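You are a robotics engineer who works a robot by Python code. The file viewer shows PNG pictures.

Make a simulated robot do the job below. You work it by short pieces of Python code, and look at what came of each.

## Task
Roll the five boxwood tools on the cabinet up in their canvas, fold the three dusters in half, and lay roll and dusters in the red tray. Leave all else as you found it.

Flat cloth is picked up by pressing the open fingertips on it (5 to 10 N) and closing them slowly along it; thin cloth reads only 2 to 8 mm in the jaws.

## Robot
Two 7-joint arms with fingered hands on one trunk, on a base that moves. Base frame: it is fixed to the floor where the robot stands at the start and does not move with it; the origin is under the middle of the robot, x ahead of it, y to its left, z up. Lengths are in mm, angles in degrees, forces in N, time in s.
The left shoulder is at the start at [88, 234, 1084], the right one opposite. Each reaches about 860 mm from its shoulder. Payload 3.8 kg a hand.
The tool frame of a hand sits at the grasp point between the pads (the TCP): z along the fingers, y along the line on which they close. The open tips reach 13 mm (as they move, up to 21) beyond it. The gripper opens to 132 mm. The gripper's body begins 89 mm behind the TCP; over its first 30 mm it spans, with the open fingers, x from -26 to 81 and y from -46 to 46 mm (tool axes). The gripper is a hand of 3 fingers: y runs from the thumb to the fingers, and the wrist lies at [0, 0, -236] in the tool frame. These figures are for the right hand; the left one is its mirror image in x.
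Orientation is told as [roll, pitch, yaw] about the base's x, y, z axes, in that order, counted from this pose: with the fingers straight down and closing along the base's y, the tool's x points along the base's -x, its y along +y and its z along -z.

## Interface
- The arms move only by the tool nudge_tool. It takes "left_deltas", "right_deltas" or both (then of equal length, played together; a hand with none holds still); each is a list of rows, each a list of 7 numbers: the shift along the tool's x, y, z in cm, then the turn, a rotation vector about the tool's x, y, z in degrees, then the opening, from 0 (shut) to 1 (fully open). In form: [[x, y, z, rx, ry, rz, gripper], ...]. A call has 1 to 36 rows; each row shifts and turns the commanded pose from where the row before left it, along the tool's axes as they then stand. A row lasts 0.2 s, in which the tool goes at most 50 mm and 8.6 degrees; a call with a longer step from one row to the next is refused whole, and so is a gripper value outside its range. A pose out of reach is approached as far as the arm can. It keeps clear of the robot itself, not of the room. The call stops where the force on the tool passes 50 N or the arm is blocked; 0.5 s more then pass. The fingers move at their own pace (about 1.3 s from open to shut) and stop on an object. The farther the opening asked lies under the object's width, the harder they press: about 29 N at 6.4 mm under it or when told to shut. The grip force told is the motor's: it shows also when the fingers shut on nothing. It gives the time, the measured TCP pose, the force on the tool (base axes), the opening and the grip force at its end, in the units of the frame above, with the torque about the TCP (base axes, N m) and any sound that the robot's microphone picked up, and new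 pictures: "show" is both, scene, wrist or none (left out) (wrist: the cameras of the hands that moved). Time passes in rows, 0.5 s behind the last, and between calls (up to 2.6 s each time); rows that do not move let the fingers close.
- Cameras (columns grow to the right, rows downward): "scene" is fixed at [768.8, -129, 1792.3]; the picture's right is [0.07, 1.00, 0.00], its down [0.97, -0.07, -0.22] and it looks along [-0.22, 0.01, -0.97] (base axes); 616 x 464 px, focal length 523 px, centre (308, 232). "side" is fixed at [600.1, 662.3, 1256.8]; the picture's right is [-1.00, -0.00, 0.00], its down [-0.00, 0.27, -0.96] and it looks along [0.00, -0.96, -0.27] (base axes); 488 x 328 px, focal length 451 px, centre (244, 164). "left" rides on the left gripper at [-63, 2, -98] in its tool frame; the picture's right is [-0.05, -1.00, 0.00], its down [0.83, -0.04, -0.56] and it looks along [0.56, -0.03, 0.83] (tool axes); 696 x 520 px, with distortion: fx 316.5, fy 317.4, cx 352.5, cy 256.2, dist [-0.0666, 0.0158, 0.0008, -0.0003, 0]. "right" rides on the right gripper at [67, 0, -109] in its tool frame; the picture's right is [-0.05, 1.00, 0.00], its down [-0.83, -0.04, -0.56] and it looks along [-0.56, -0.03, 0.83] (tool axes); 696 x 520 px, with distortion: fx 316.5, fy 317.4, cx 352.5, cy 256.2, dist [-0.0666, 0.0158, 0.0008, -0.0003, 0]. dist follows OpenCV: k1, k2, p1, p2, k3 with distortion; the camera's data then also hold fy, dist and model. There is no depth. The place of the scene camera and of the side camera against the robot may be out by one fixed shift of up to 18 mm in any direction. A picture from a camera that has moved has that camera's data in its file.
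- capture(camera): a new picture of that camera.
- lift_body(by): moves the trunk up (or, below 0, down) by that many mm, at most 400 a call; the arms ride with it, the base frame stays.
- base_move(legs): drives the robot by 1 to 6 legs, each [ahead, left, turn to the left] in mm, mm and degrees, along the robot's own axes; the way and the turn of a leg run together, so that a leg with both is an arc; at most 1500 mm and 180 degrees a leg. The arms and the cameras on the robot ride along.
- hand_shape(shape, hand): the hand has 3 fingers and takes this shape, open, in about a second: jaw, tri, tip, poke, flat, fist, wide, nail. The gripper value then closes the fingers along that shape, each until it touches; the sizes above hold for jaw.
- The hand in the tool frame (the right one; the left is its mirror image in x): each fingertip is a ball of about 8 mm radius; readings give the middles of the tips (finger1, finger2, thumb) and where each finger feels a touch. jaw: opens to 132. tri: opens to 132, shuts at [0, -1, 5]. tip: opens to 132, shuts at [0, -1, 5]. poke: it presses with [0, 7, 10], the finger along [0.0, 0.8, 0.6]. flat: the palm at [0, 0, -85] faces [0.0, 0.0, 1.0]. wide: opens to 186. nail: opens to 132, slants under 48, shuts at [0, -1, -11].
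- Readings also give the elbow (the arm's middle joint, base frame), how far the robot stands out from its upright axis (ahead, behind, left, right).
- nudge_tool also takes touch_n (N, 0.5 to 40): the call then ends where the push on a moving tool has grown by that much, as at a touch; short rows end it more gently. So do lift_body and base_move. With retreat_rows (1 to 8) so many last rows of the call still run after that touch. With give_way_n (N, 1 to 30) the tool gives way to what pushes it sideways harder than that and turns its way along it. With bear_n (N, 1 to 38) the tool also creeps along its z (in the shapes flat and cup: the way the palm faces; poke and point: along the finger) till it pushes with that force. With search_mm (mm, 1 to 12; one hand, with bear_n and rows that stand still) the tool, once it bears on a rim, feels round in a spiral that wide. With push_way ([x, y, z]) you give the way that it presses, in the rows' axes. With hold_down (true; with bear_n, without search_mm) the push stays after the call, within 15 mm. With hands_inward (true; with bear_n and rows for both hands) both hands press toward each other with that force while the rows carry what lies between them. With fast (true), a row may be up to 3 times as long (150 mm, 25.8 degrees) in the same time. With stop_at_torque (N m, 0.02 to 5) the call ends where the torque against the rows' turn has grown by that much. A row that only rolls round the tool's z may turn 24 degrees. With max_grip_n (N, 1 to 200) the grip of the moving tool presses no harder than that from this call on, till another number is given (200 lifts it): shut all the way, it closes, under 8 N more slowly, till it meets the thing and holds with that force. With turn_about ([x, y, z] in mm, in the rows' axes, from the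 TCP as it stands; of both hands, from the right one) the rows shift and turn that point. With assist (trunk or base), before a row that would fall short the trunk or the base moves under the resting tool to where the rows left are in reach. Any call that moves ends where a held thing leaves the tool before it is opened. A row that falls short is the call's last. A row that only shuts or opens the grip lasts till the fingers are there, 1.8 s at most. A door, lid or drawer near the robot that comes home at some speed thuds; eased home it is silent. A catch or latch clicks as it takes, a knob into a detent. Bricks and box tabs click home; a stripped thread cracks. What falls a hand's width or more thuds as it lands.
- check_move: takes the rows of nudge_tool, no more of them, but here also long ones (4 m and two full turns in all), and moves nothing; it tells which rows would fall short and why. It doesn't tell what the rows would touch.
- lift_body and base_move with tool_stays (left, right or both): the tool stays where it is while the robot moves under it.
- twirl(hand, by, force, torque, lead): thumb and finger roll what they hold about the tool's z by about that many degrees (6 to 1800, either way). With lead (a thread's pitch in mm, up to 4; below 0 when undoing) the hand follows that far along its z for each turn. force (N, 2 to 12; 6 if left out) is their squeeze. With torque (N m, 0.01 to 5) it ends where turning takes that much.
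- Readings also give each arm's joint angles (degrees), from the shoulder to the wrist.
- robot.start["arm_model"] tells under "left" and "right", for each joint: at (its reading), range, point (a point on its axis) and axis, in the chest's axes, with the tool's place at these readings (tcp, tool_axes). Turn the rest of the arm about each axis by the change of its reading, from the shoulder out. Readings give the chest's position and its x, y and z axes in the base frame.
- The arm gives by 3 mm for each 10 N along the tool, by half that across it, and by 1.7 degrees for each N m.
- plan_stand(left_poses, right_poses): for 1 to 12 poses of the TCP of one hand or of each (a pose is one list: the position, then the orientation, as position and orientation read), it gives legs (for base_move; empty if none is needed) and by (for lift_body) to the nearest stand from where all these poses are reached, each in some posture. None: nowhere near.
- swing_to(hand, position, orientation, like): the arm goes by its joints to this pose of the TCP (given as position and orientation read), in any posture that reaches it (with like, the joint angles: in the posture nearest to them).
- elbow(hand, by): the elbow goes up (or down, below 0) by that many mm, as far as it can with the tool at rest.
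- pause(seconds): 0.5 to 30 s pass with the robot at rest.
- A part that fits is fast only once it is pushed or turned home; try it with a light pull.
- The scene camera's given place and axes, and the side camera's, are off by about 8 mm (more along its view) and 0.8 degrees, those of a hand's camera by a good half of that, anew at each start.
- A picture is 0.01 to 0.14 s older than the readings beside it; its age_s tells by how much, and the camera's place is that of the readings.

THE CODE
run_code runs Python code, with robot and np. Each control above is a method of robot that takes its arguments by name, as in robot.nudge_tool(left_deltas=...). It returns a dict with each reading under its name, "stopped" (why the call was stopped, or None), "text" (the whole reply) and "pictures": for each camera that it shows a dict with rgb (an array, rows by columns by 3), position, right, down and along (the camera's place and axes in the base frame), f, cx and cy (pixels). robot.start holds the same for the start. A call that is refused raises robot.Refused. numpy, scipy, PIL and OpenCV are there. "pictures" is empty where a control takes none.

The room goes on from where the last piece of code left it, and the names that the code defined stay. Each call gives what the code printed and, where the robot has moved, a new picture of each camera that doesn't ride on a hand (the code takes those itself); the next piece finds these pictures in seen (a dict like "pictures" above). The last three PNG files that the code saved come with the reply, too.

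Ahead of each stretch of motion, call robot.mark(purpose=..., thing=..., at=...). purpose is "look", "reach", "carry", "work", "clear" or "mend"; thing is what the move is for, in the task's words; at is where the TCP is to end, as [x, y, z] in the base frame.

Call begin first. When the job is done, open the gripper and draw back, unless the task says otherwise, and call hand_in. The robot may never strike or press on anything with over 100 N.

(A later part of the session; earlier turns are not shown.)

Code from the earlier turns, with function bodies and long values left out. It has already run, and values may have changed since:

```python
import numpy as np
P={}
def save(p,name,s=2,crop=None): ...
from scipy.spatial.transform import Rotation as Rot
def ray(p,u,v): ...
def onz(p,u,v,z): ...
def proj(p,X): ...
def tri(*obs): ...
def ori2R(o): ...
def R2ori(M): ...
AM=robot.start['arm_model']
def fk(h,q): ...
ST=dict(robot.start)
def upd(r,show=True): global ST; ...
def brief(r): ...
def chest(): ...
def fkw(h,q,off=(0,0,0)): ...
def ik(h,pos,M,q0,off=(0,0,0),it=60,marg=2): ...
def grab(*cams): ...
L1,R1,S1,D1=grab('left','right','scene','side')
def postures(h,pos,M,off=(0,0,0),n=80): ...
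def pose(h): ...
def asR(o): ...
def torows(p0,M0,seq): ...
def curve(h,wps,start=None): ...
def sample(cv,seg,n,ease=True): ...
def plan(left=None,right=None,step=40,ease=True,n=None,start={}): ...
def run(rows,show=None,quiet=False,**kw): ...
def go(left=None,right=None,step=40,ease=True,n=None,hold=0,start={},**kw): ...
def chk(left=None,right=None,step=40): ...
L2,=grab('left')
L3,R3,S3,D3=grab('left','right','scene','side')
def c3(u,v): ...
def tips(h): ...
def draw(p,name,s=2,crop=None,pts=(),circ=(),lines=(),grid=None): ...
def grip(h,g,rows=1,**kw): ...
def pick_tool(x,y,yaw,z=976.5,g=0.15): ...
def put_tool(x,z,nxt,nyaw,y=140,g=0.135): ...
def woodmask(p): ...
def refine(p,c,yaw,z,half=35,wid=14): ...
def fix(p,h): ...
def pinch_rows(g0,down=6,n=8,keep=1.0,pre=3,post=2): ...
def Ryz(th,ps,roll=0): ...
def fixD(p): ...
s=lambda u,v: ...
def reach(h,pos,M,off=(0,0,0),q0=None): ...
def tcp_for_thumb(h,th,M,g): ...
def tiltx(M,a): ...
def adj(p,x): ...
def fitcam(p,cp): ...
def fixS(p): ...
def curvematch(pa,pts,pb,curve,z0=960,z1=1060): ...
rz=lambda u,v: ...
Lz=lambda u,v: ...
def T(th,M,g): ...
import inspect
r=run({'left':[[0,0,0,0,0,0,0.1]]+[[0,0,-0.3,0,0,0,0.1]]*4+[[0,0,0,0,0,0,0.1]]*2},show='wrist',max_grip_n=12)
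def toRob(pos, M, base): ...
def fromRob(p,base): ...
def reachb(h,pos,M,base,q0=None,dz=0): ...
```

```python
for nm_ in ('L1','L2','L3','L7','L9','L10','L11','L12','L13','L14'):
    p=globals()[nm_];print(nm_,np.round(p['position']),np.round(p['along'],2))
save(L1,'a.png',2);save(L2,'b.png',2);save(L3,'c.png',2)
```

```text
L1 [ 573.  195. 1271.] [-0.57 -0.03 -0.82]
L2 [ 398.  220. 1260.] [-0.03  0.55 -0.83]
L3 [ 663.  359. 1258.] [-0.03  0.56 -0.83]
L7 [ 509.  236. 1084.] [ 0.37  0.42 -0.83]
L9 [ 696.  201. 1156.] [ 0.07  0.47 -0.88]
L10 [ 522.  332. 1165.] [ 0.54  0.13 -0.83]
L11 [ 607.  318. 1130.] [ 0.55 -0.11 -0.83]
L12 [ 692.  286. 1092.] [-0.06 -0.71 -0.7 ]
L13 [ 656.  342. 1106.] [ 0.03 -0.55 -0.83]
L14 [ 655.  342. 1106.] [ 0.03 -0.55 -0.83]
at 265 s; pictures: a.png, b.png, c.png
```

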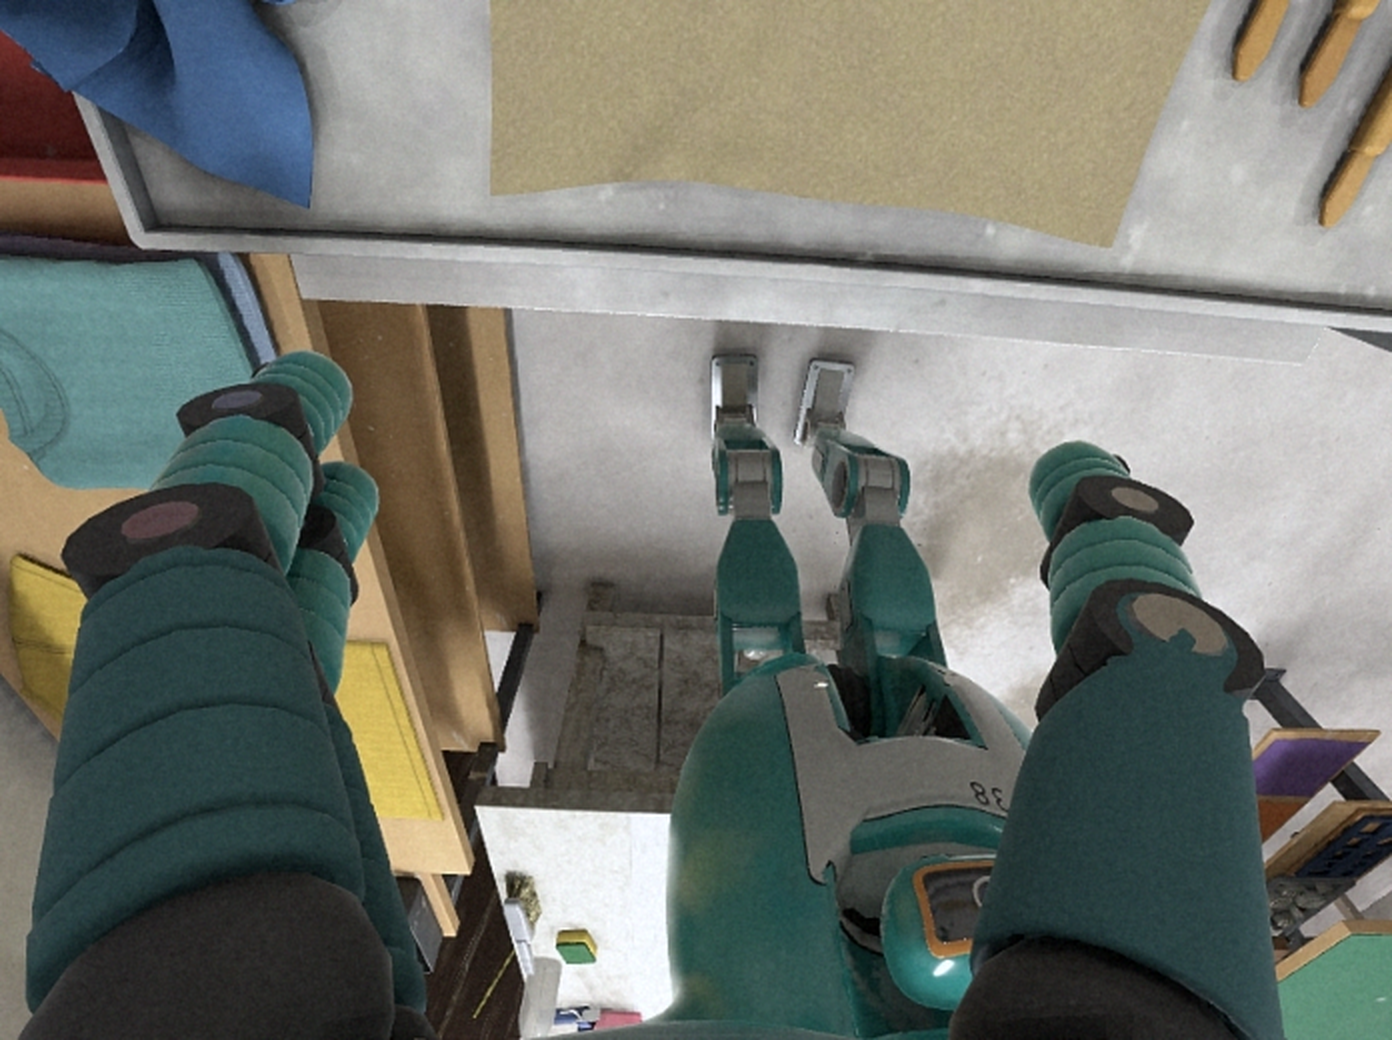

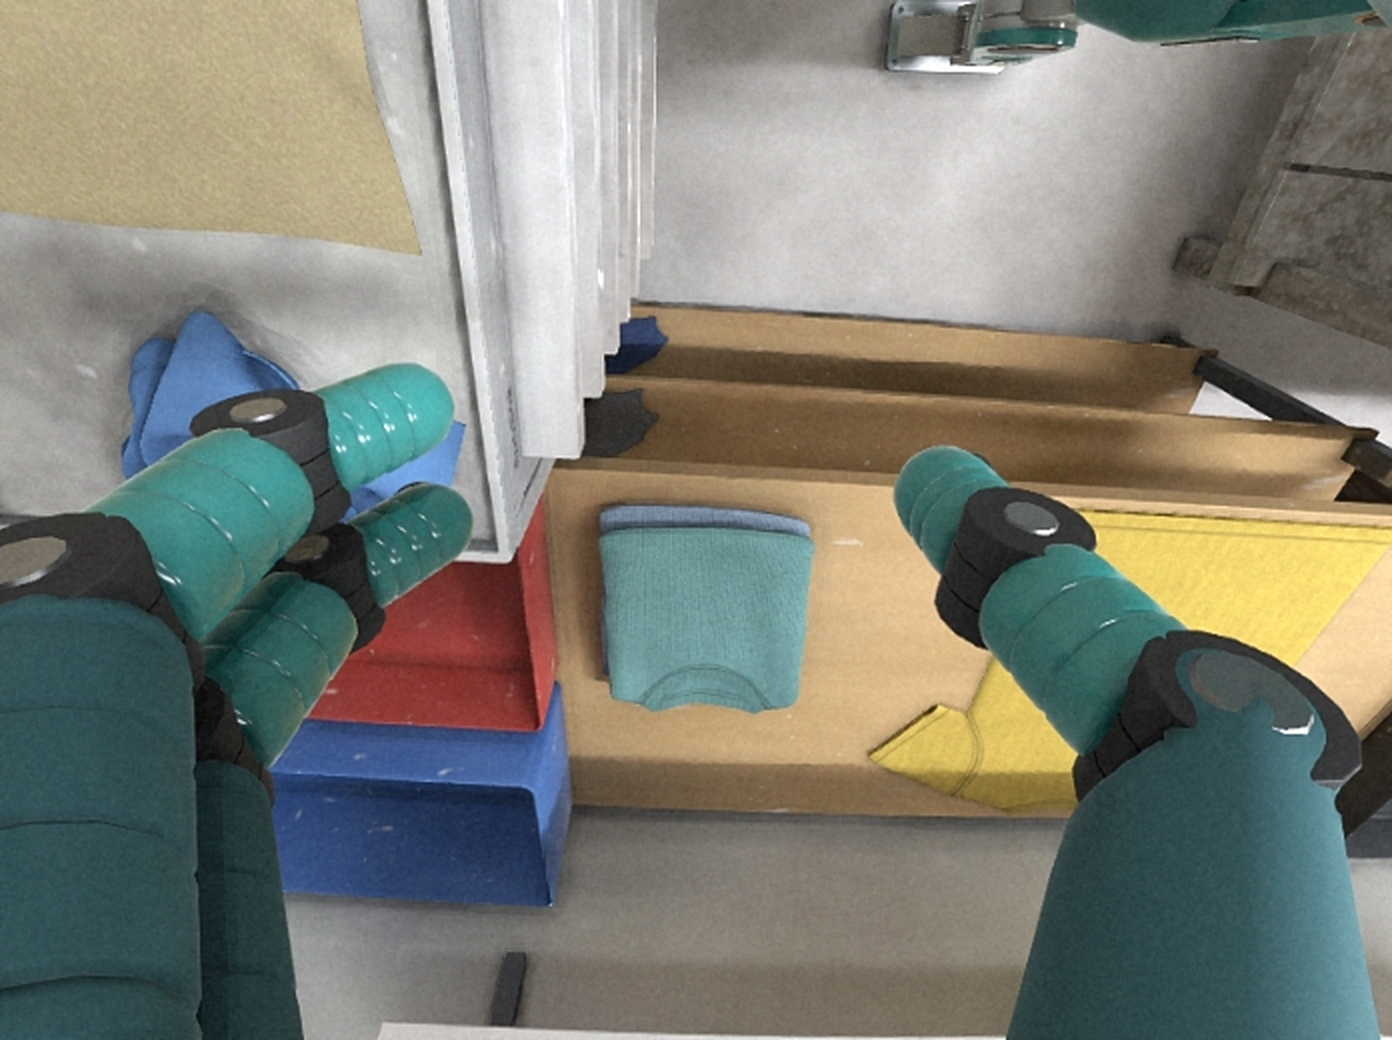

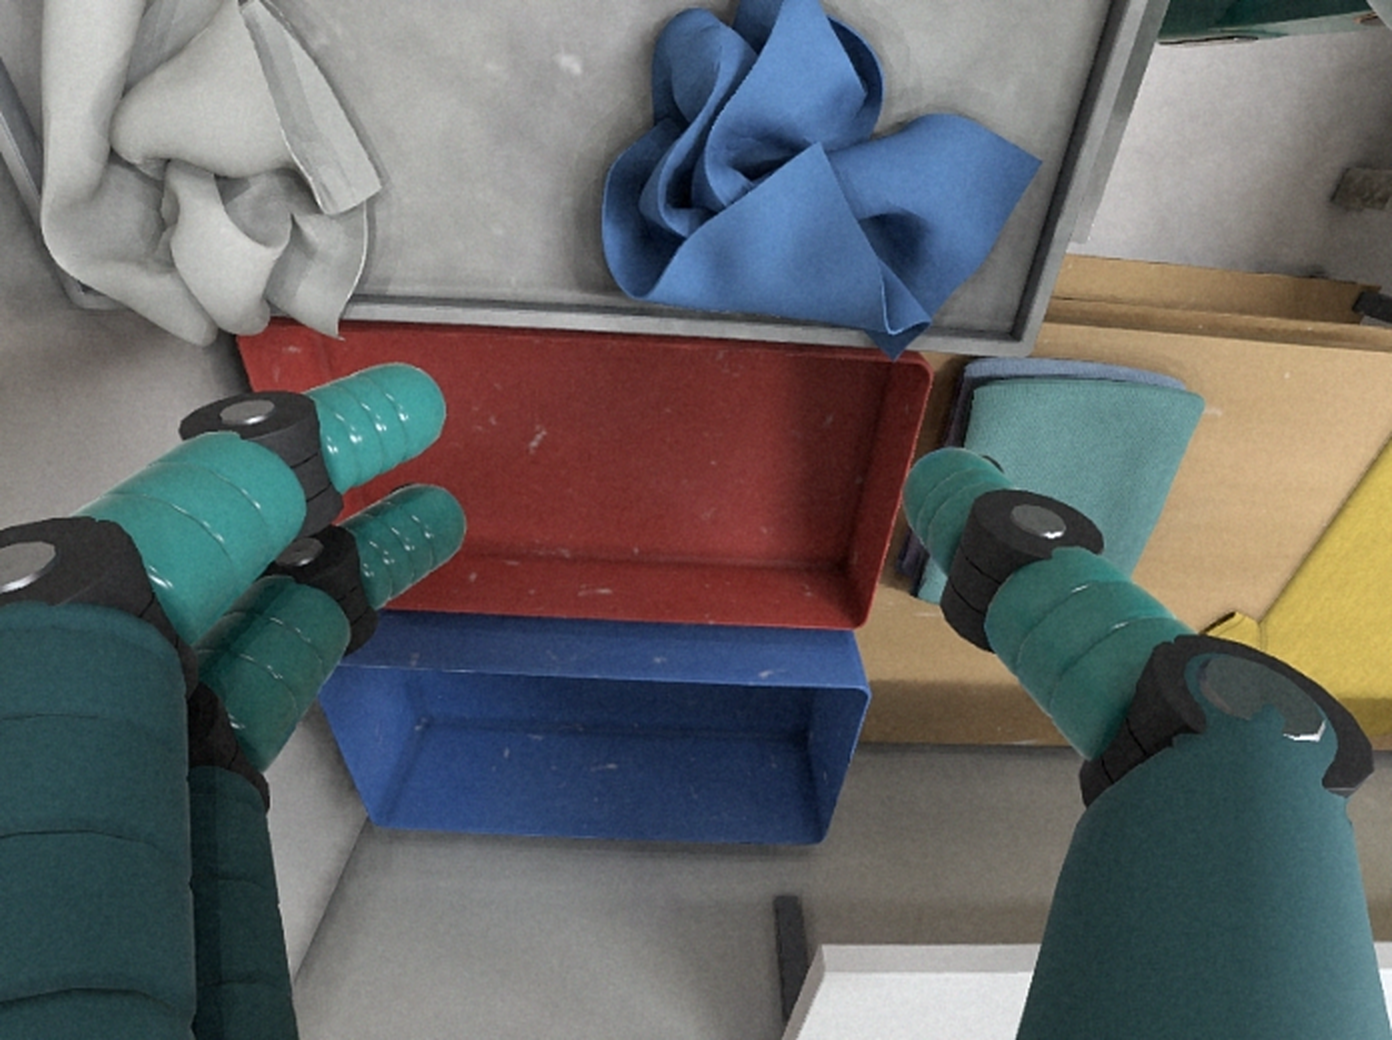

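```python
print(tri((L2,383/2,1025/2),(L3,822/2,947/2)))
print('bracket',tri((L2,515/2,953/2),(L3,788/2,897/2)))
print('bench edge',onz(L2,700/2,465/2,835),onz(L2,1200/2,495/2,835),'back',onz(L2,700/2,810/2,835))
S0=fixS(robot.start['pictures']['scene'])
for nm_,uv,z in [('footR',(620,320),10),('footL',(735,312),10),('kneeR',(584,200),420),('kneeL',(802,190),420),('kneefront',(620,240),400),('thighR',(572,70),650),('thighL',(810,60),650)]:
    print(nm_,onz(S0,uv[0]/2,uv[1]/2,z).round())
Sx=fixS(P['scene'])
for z in (950,1050,1150): print(z,[onz(Sx,u,v,z).round() for u,v in [(337,20),(350,85),(400,125),(470,125),(545,88),(590,30)]])
print('handle',onz(Sx,400,165,930),onz(Sx,600,152,930))
```

```text
(array([ 581.8,  724.9, 1117.7]), [0.6, 0.6])
bracket (array([555.6, 955.5, 986.6]), [0.1, 0.1])
bench edge [389.1877768  459.99711018 835.        ] [-22.77051719 464.96049824 835.        ] back [366.96153716 930.05243739 835.        ]
footR [  98. -108.   10.]
footL [94. 98. 10.]
kneeR [  72. -154.  420.]
kneeL [ 75. 153. 420.]
kneefront [ 127. -107.  400.]
thighR [  19. -157.  650.]
thighL [ 23. 131. 650.]
950 [array([196., -58., 950.]), array([324., -45., 950.]), array([403.,  34., 950.]), array([410., 152., 950.]), array([350., 288., 950.]), array([243., 385., 950.])]
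1050 [array([ 266.,  -67., 1050.]), array([ 378.,  -55., 1050.]), array([ 448.,   14., 1050.]), array([ 454.,  117., 1050.]), array([ 401.,  237., 1050.]), array([ 308.,  322., 1050.])]
1150 [array([ 336.,  -76., 1150.]), array([ 433.,  -66., 1150.]), array([ 493.,   -6., 1150.]), array([ 498.,   83., 1150.]), array([ 452.,  186., 1150.]), array([ 372.,  259., 1150.])]
handle [467.13038984  31.45761626 930.        ] [463.73016094 372.88472145 930.        ]
at 265 s; pictures: none, as the robot has not moved
```

```python
robot.mark(purpose='mend',thing='roll',at=[670,270,1040])
r=go(left=[([652,151,984],[0,0,81],0.42),([652,151,980],[0,0,81],0.5),([652,151,984],[0,0,81],0.6)],n=6,ease=False,quiet=True)
robot.mark(purpose='reach',thing='roll ends',at=[670,272,1045])
r=go(left=[([653,160,1025],[0,0,81],0.62),([662,220,1048],[0,0,81],0.62),([670,272,1045],[0,0,81],0.62)],
     right=[([622,-100,1100],[0,0,-30],0.5),([626,-45,1075],[0,0,-70],0.58),([630,5,1050],[0,0,-97],0.62)],step=35,show='both')
grab('side')
save(P['left'],'l.png',2);save(P['right'],'r.png',2);draw(fixS(P['scene']),'s.png',4,(360,150,616,400),grid=(965,range(500,801,50),range(-50,401,50)))
```

```text
t 270.9 stopped: None
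  left [669.5, 272.0, 1044.9] [0.0, 0.1, 81.0] F [-0.1, -0.1, -0.2] w 81.2 gf 0.1 q [119.6, 61.7, -97.3, 111.7, 113.1, -75.8, -120.5]
  right [630.1, 5.0, 1049.4] [-0.2, 0.2, -97.1] F [0.1, 0.0, -0.3] w 80.5 gf 0.0 q [125.7, 64.3, -102.0, 119.9, 115.5, -71.9, 79.2]
at 271 s; pictures: scene, side, l.png, r.png, s.png
```

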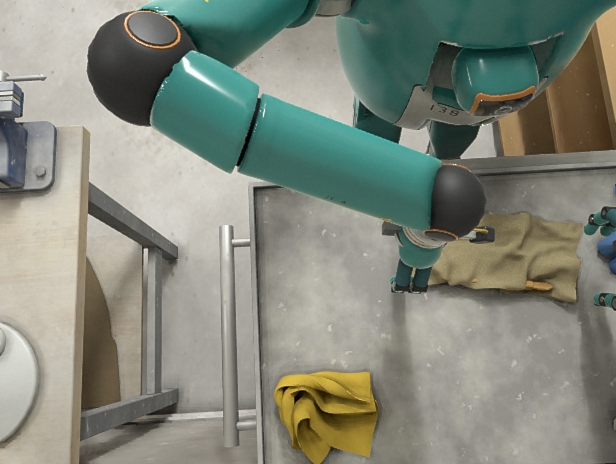

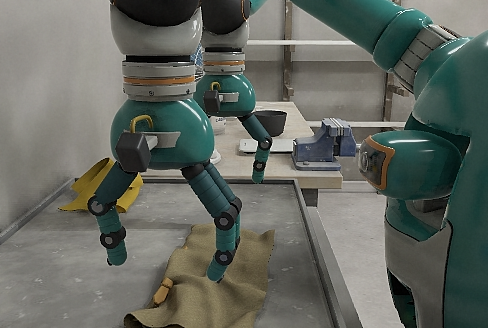

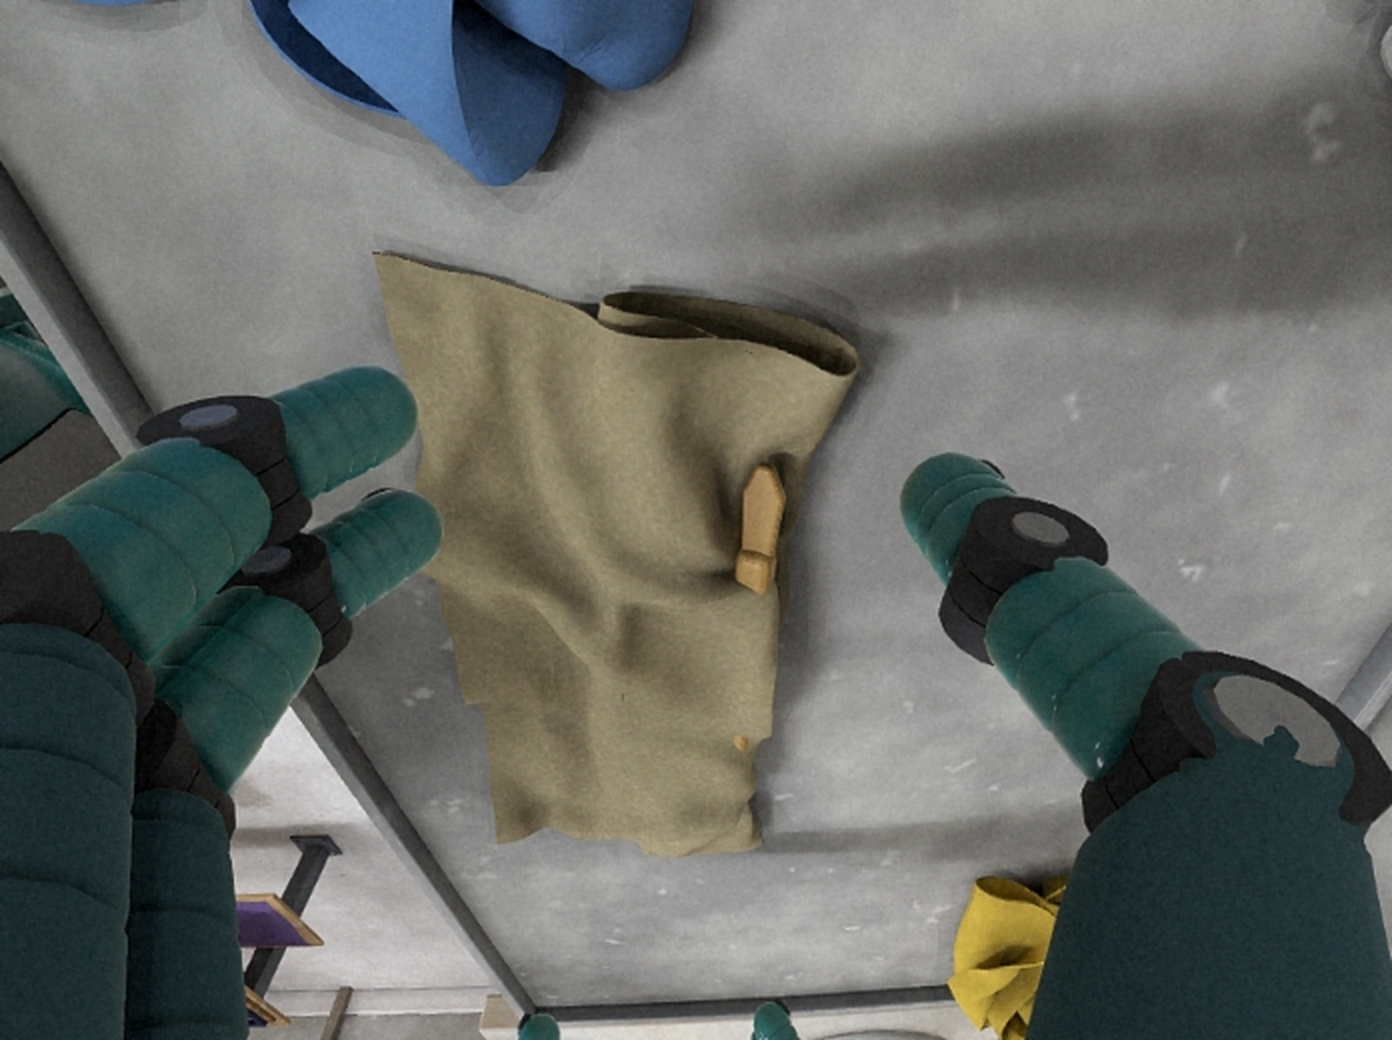

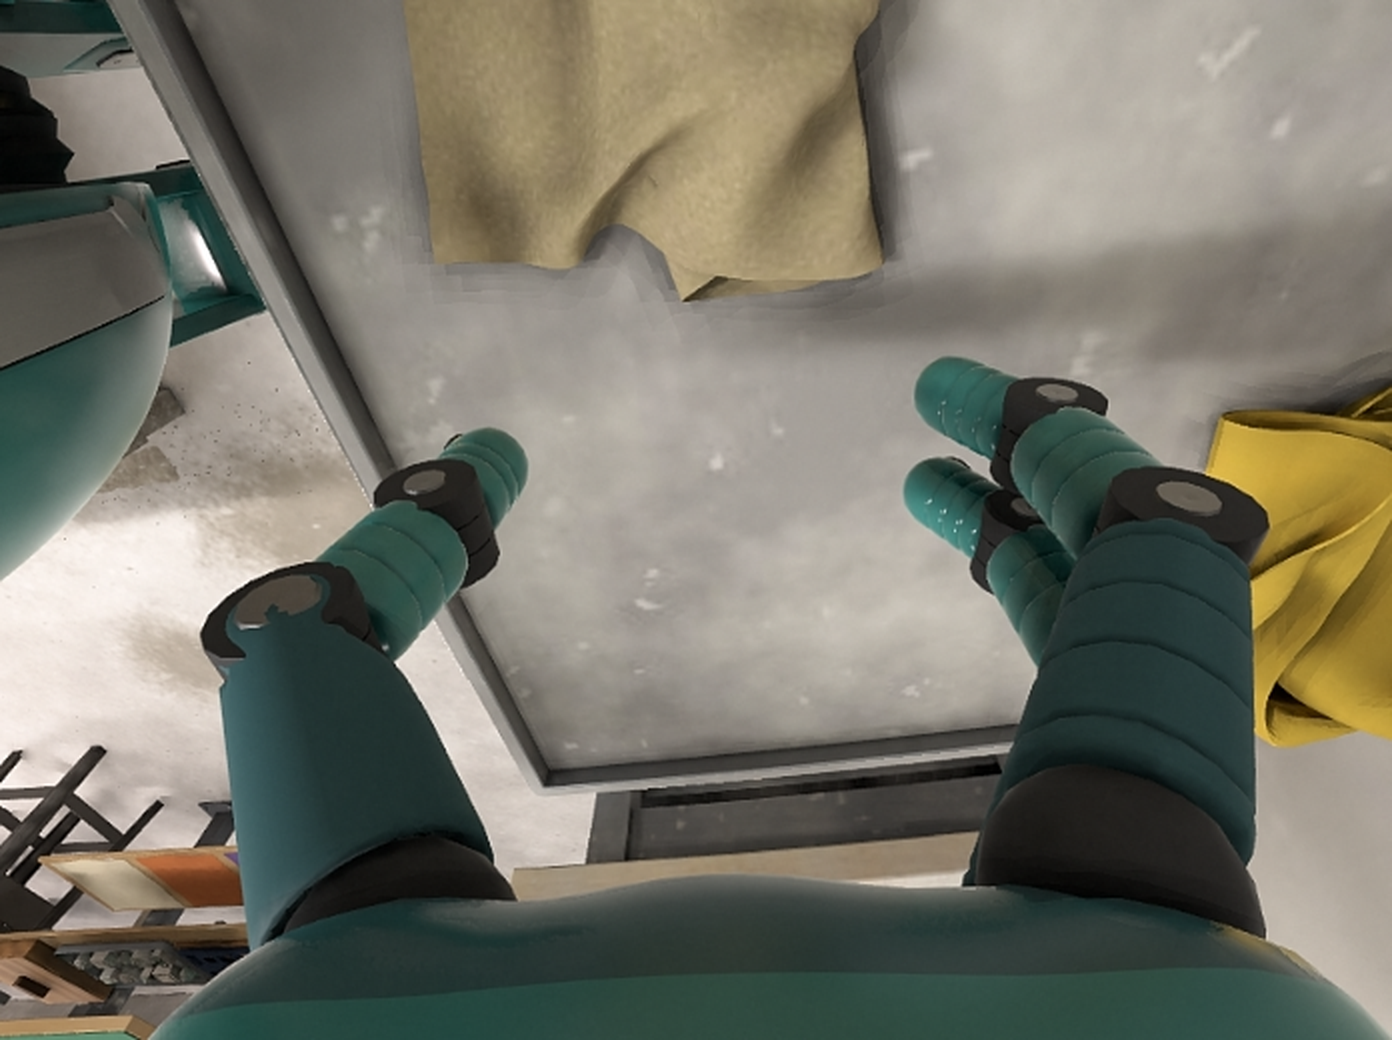

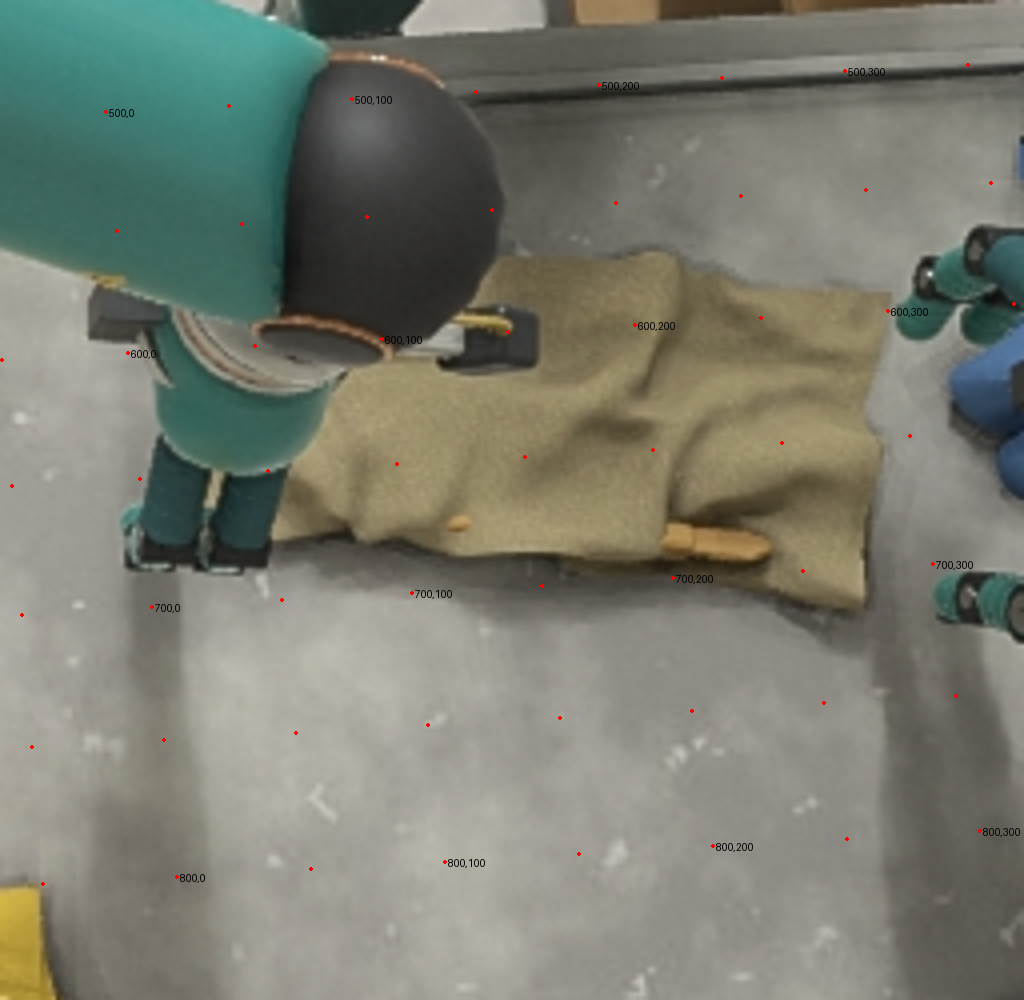

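```python
La,Sa,Da,Ra=P['left'],P['scene'],P['side'],P['right']
grab('scene','side','left','right')
Lb,Sb,Db,Rb=P['left'],P['scene'],P['side'],P['right']
print(np.abs(La['rgb'][120:440,180:440].astype(int)-Lb['rgb'][120:440,180:440]).mean())
save(Lb,'l.png',5,(260,130,450,440));save(Db,'d.png',8,(110,215,280,328));draw(fixS(Sb),'s.png',8,(420,205,590,315),grid=(975,range(500,801,25),range(-50,401,25)))
```

```text
4.595136217948718
at 271 s; pictures: l.png, d.png, s.png
```

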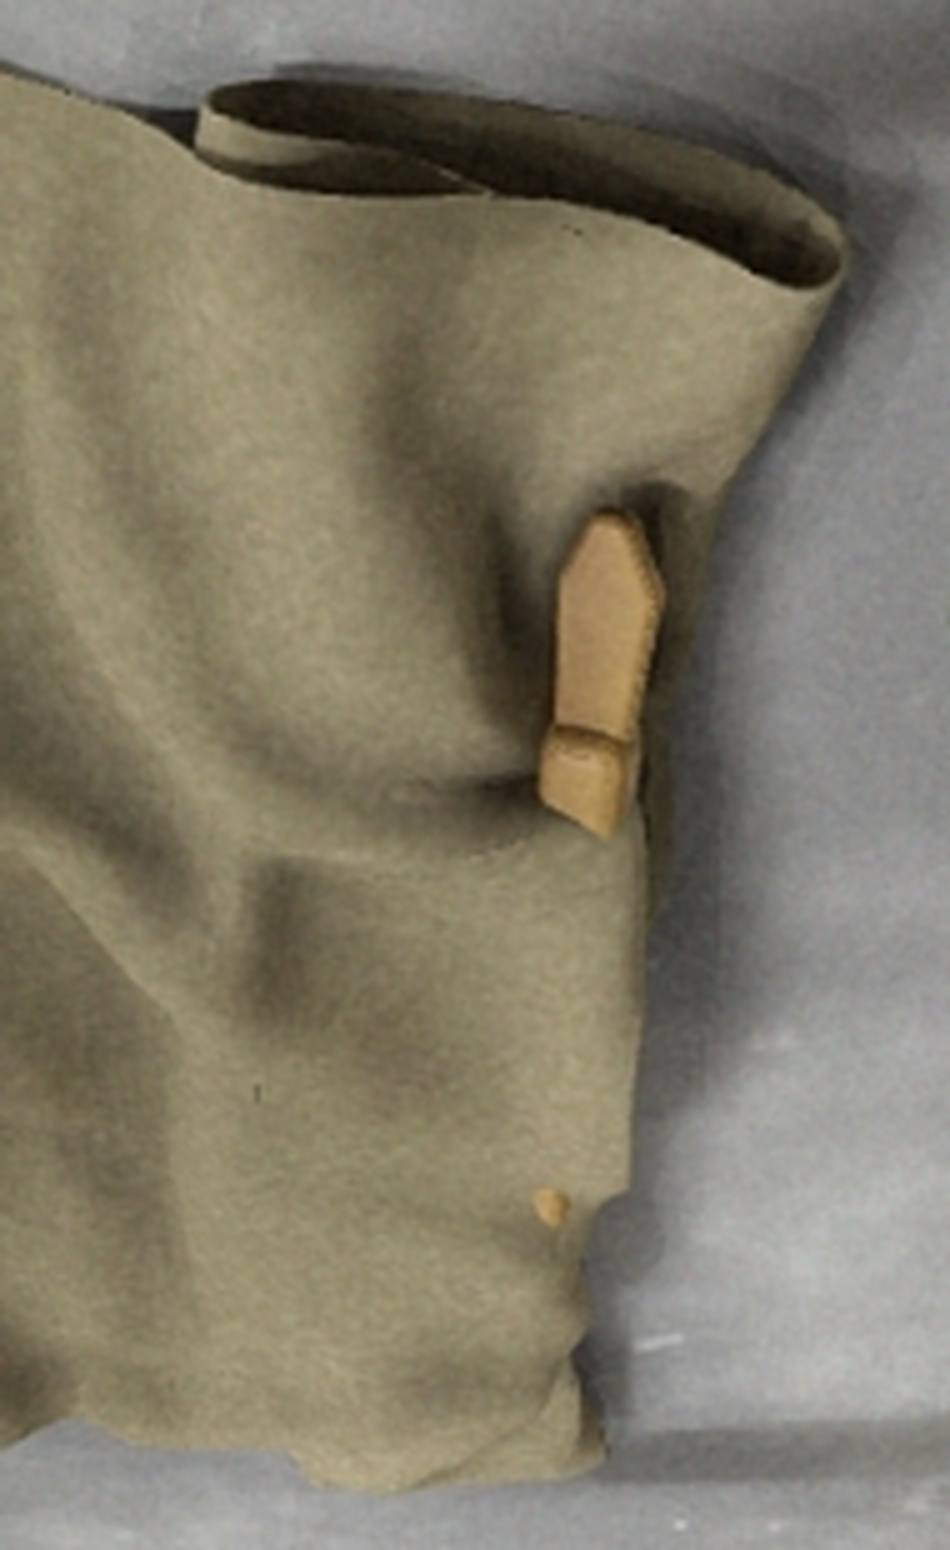

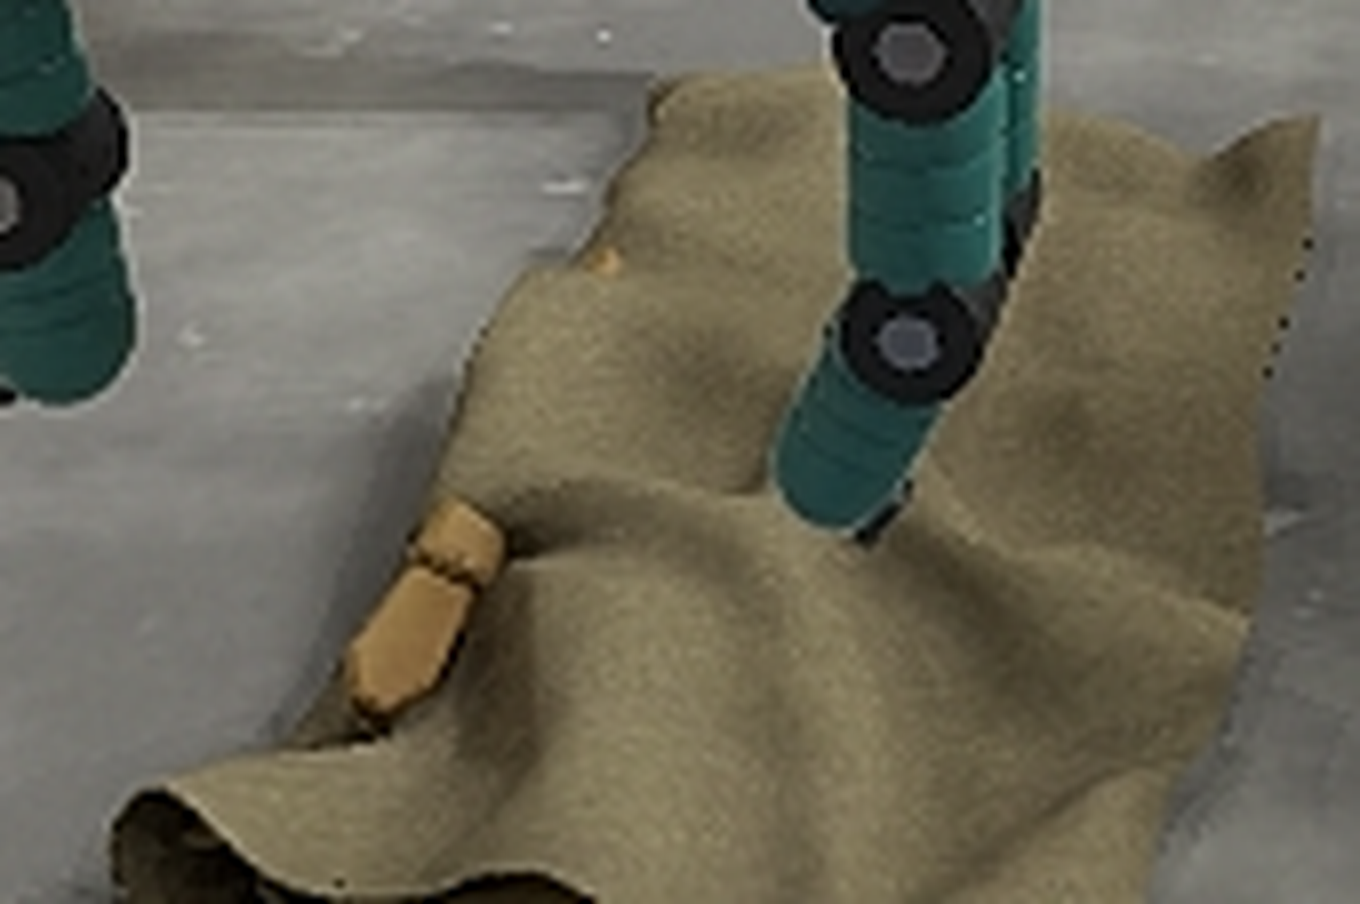

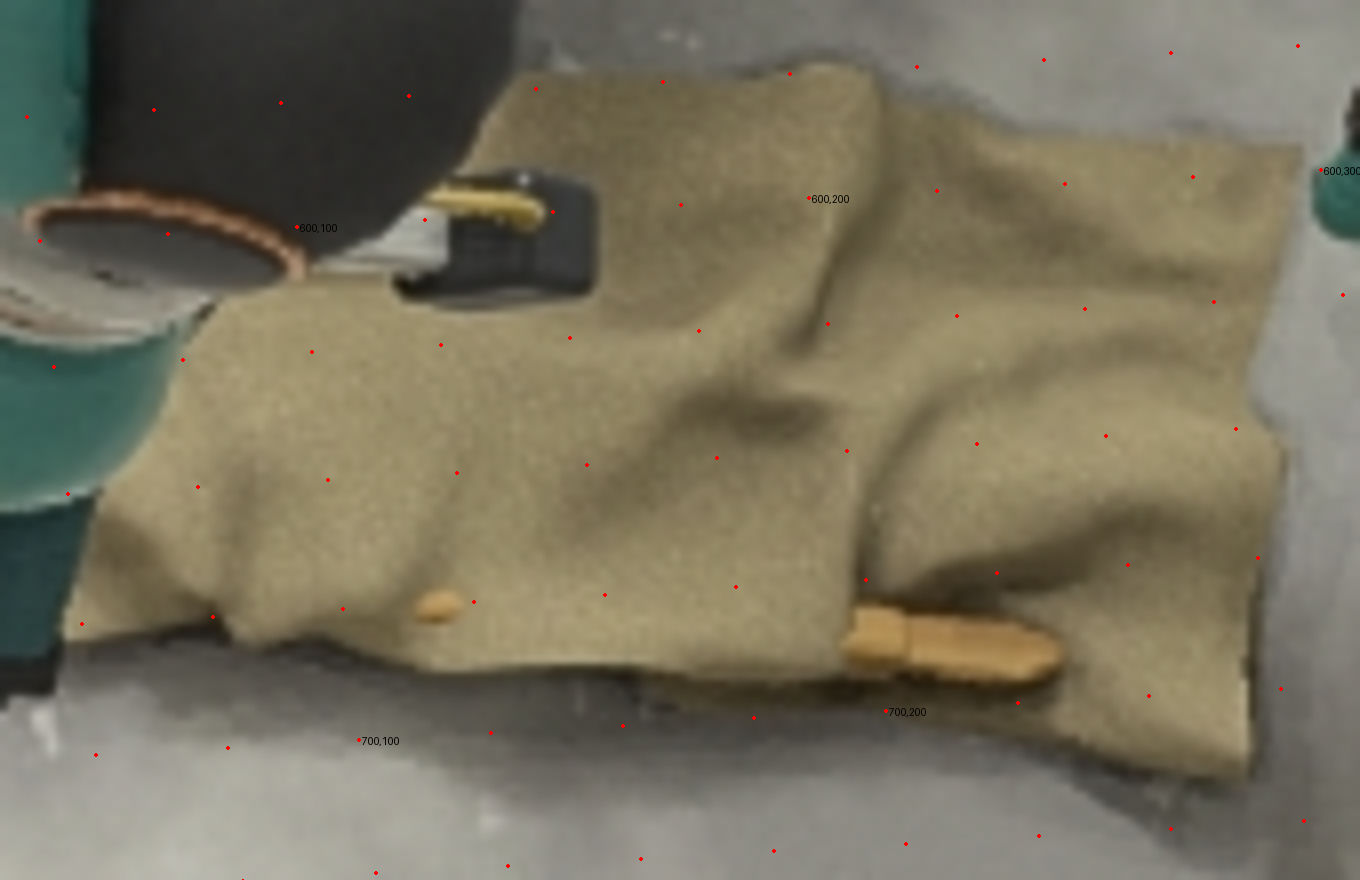

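```python
Lf,Rf,Sf,Df=fix(Lb,'left'),fix(Rb,'right'),fixS(Sb),fixD(Db)
l5=lambda u,v:(260+u/5-.5,130+v/5-.5);s8=lambda u,v:(420+u/8-.5,205+v/8-.5);d8=lambda u,v:(110+u/8-.5,215+v/8-.5)
print('tip',tri((Lf,*l5(612,515)),(Sf,*s8(1062,653))),tri((Lf,*l5(612,515)),(Sf,*s8(1062,653)),(Df,*d8(378,712))))
print('shoulder',tri((Lf,*l5(592,745)),(Sf,*s8(905,642))),tri((Lf,*l5(592,745)),(Sf,*s8(905,642)),(Df,*d8(443,568))))
print('spot',tri((Lf,*l5(550,1205)),(Sf,*s8(438,606))))
print('far right corner',tri((Lf,*l5(604,1458)),(Rf,882/2,262/2)))
print('near fold right corner',tri((Lf,*l5(300,1462)),(Rf,683/2,301/2)),onz(Rf,683/2,301/2,963))
print('tail right corner',tri((Lf,497/2,843/2),(Rf,433/2,262/2)))
print('far left corner',tri((Lf,*l5(835,270)),(Sf,*s8(1247,772))), 'near fold left',tri((Lf,*l5(205,105)),(Sf,*s8(1288,455))))
print('tail left corner',tri((Lf,373/2,253/2),(Sf,*s8(1302,145))))
save(Rb,'r.png',4,(180,0,480,180))
```

```text
tip (array([689.8, 236.6, 971. ]), [0.7, 0.7]) (array([690.2, 236.5, 972.4]), [1.4, 0.6, 0.9])
shoulder (array([685.9, 205.7, 974.5]), [1.3, 1.3]) (array([686.4, 205.6, 975.8]), [1.9, 0.9, 1.2])
spot (array([674.2, 117.3, 977.4]), [1.5, 1.5])
far right corner (array([679.4,  20.4, 968.1]), [2.5, 2.5])
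near fold right corner (array([618.7,  18. , 963.3]), [3.4, 3.4]) [621.99971855  17.30423978 963.        ]
tail right corner (array([552.8,  44.4, 973.2]), [1.6, 1.6])
far left corner (array([714.5, 265.8, 974.7]), [0.7, 0.7]) near fold left (array([652.4, 287.8, 968.4]), [2.1, 2.1])
tail left corner (array([591.6, 305.2, 960.3]), [0.1, 0.1])
at 271 s; pictures: r.png
```

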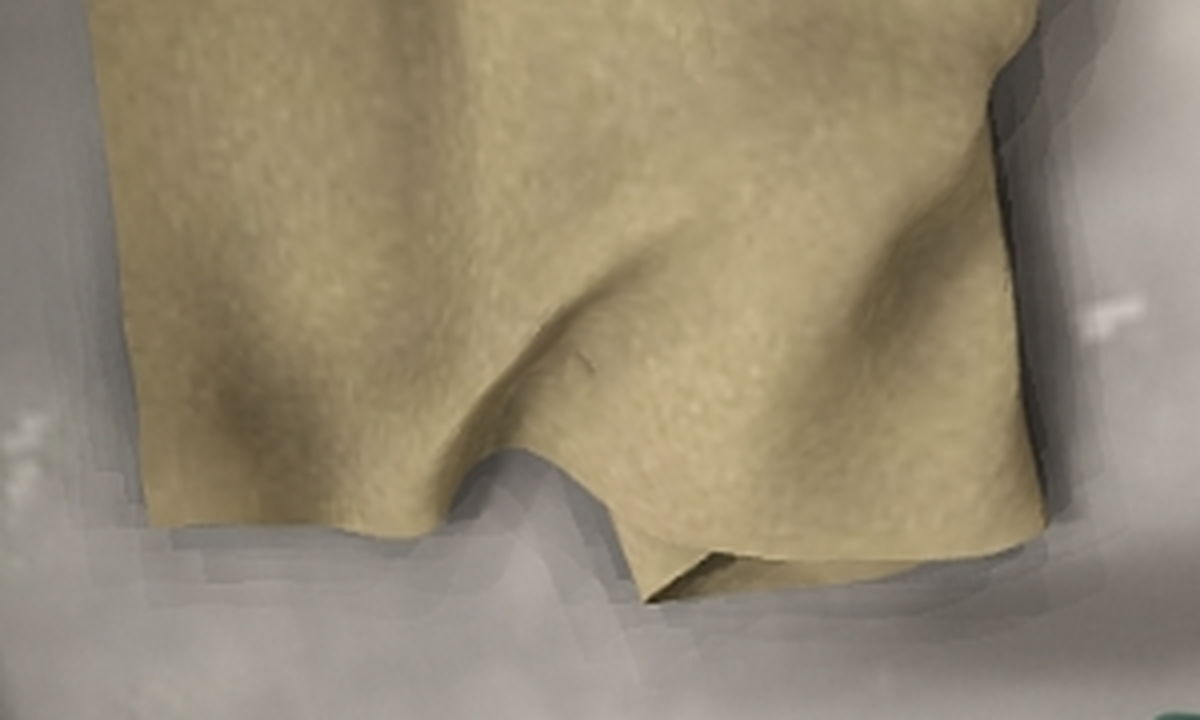

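```python
robot.mark(purpose='mend',thing='tool poking through the canvas',at=[687,215,995])
Mg=Ryz(12,83)
r=go(left=[([680,240,1020],Ryz(6,82),0.35),([688,216,996],Mg,0.2)],
     right=[([655,28,1015],[0,0,-97],0.25),([664,36,988],[0,0,-97],0.06)],step=20,show='wrist')
r=run({'right':[[0,0,0.3,0,0,0,0.06]]*3+[[0,0,0,0,0,0,0.06]]*3},bear_n=8,hold_down=True)
grab('left','right','side','scene');Lc_,Sc_,Dc_=P['left'],P['scene'],P['side']
print(tips('left'),tips('right'))
draw(fix(P['left'],'left'),'l.png',4,(220,120,500,400),pts=[[690,236.5,972],[686,205.6,975]]);save(P['side'],'d.png',6,(90,190,290,328));save(P['right'],'r.png',2)
```

```text
t 272.6 stopped: None
  left [688.0, 215.5, 995.6] [12.4, 1.5, 83.1] F [0.0, 0.0, -0.2] w 31.5 gf 0.9 q [113.1, 45.7, -97.8, 92.1, 121.6, -79.2, -125.6]
  right [664.6, 35.8, 988.0] [0.2, -0.3, -97.0] F [0.1, -0.2, 0.0] w 9.2 gf 8.7 q [119.9, 54.1, -105.0, 112.6, 109.7, -66.0, 80.7]
t 274.1 stopped: None
  left [687.9, 215.7, 995.2] [12.4, 1.5, 83.1] F [0.1, -0.2, 0.0] w 26.7 gf 0.1 q [113.1, 45.7, -97.8, 92.2, 121.5, -79.1, -125.5]
  right [664.8, 35.8, 975.3] [0.4, -0.3, -97.0] F [0.4, -0.9, 6.6] w 5.3 gf 0.7 q [118.6, 53.4, -105.3, 112.7, 107.9, -64.9, 81.6]
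[[667.74516983 229.72050522 994.95864109]
 [664.89329867 206.60939383 995.78529768]
 [708.33848052 213.70452552 986.57523358]] [[672.05893306  47.07641978 970.87730313]
 [669.46704008  22.71366417 971.50835767]
 [657.69642761  36.8581451  972.34879884]]
at 274 s; pictures: scene, side, l.png, d.png, r.png
```

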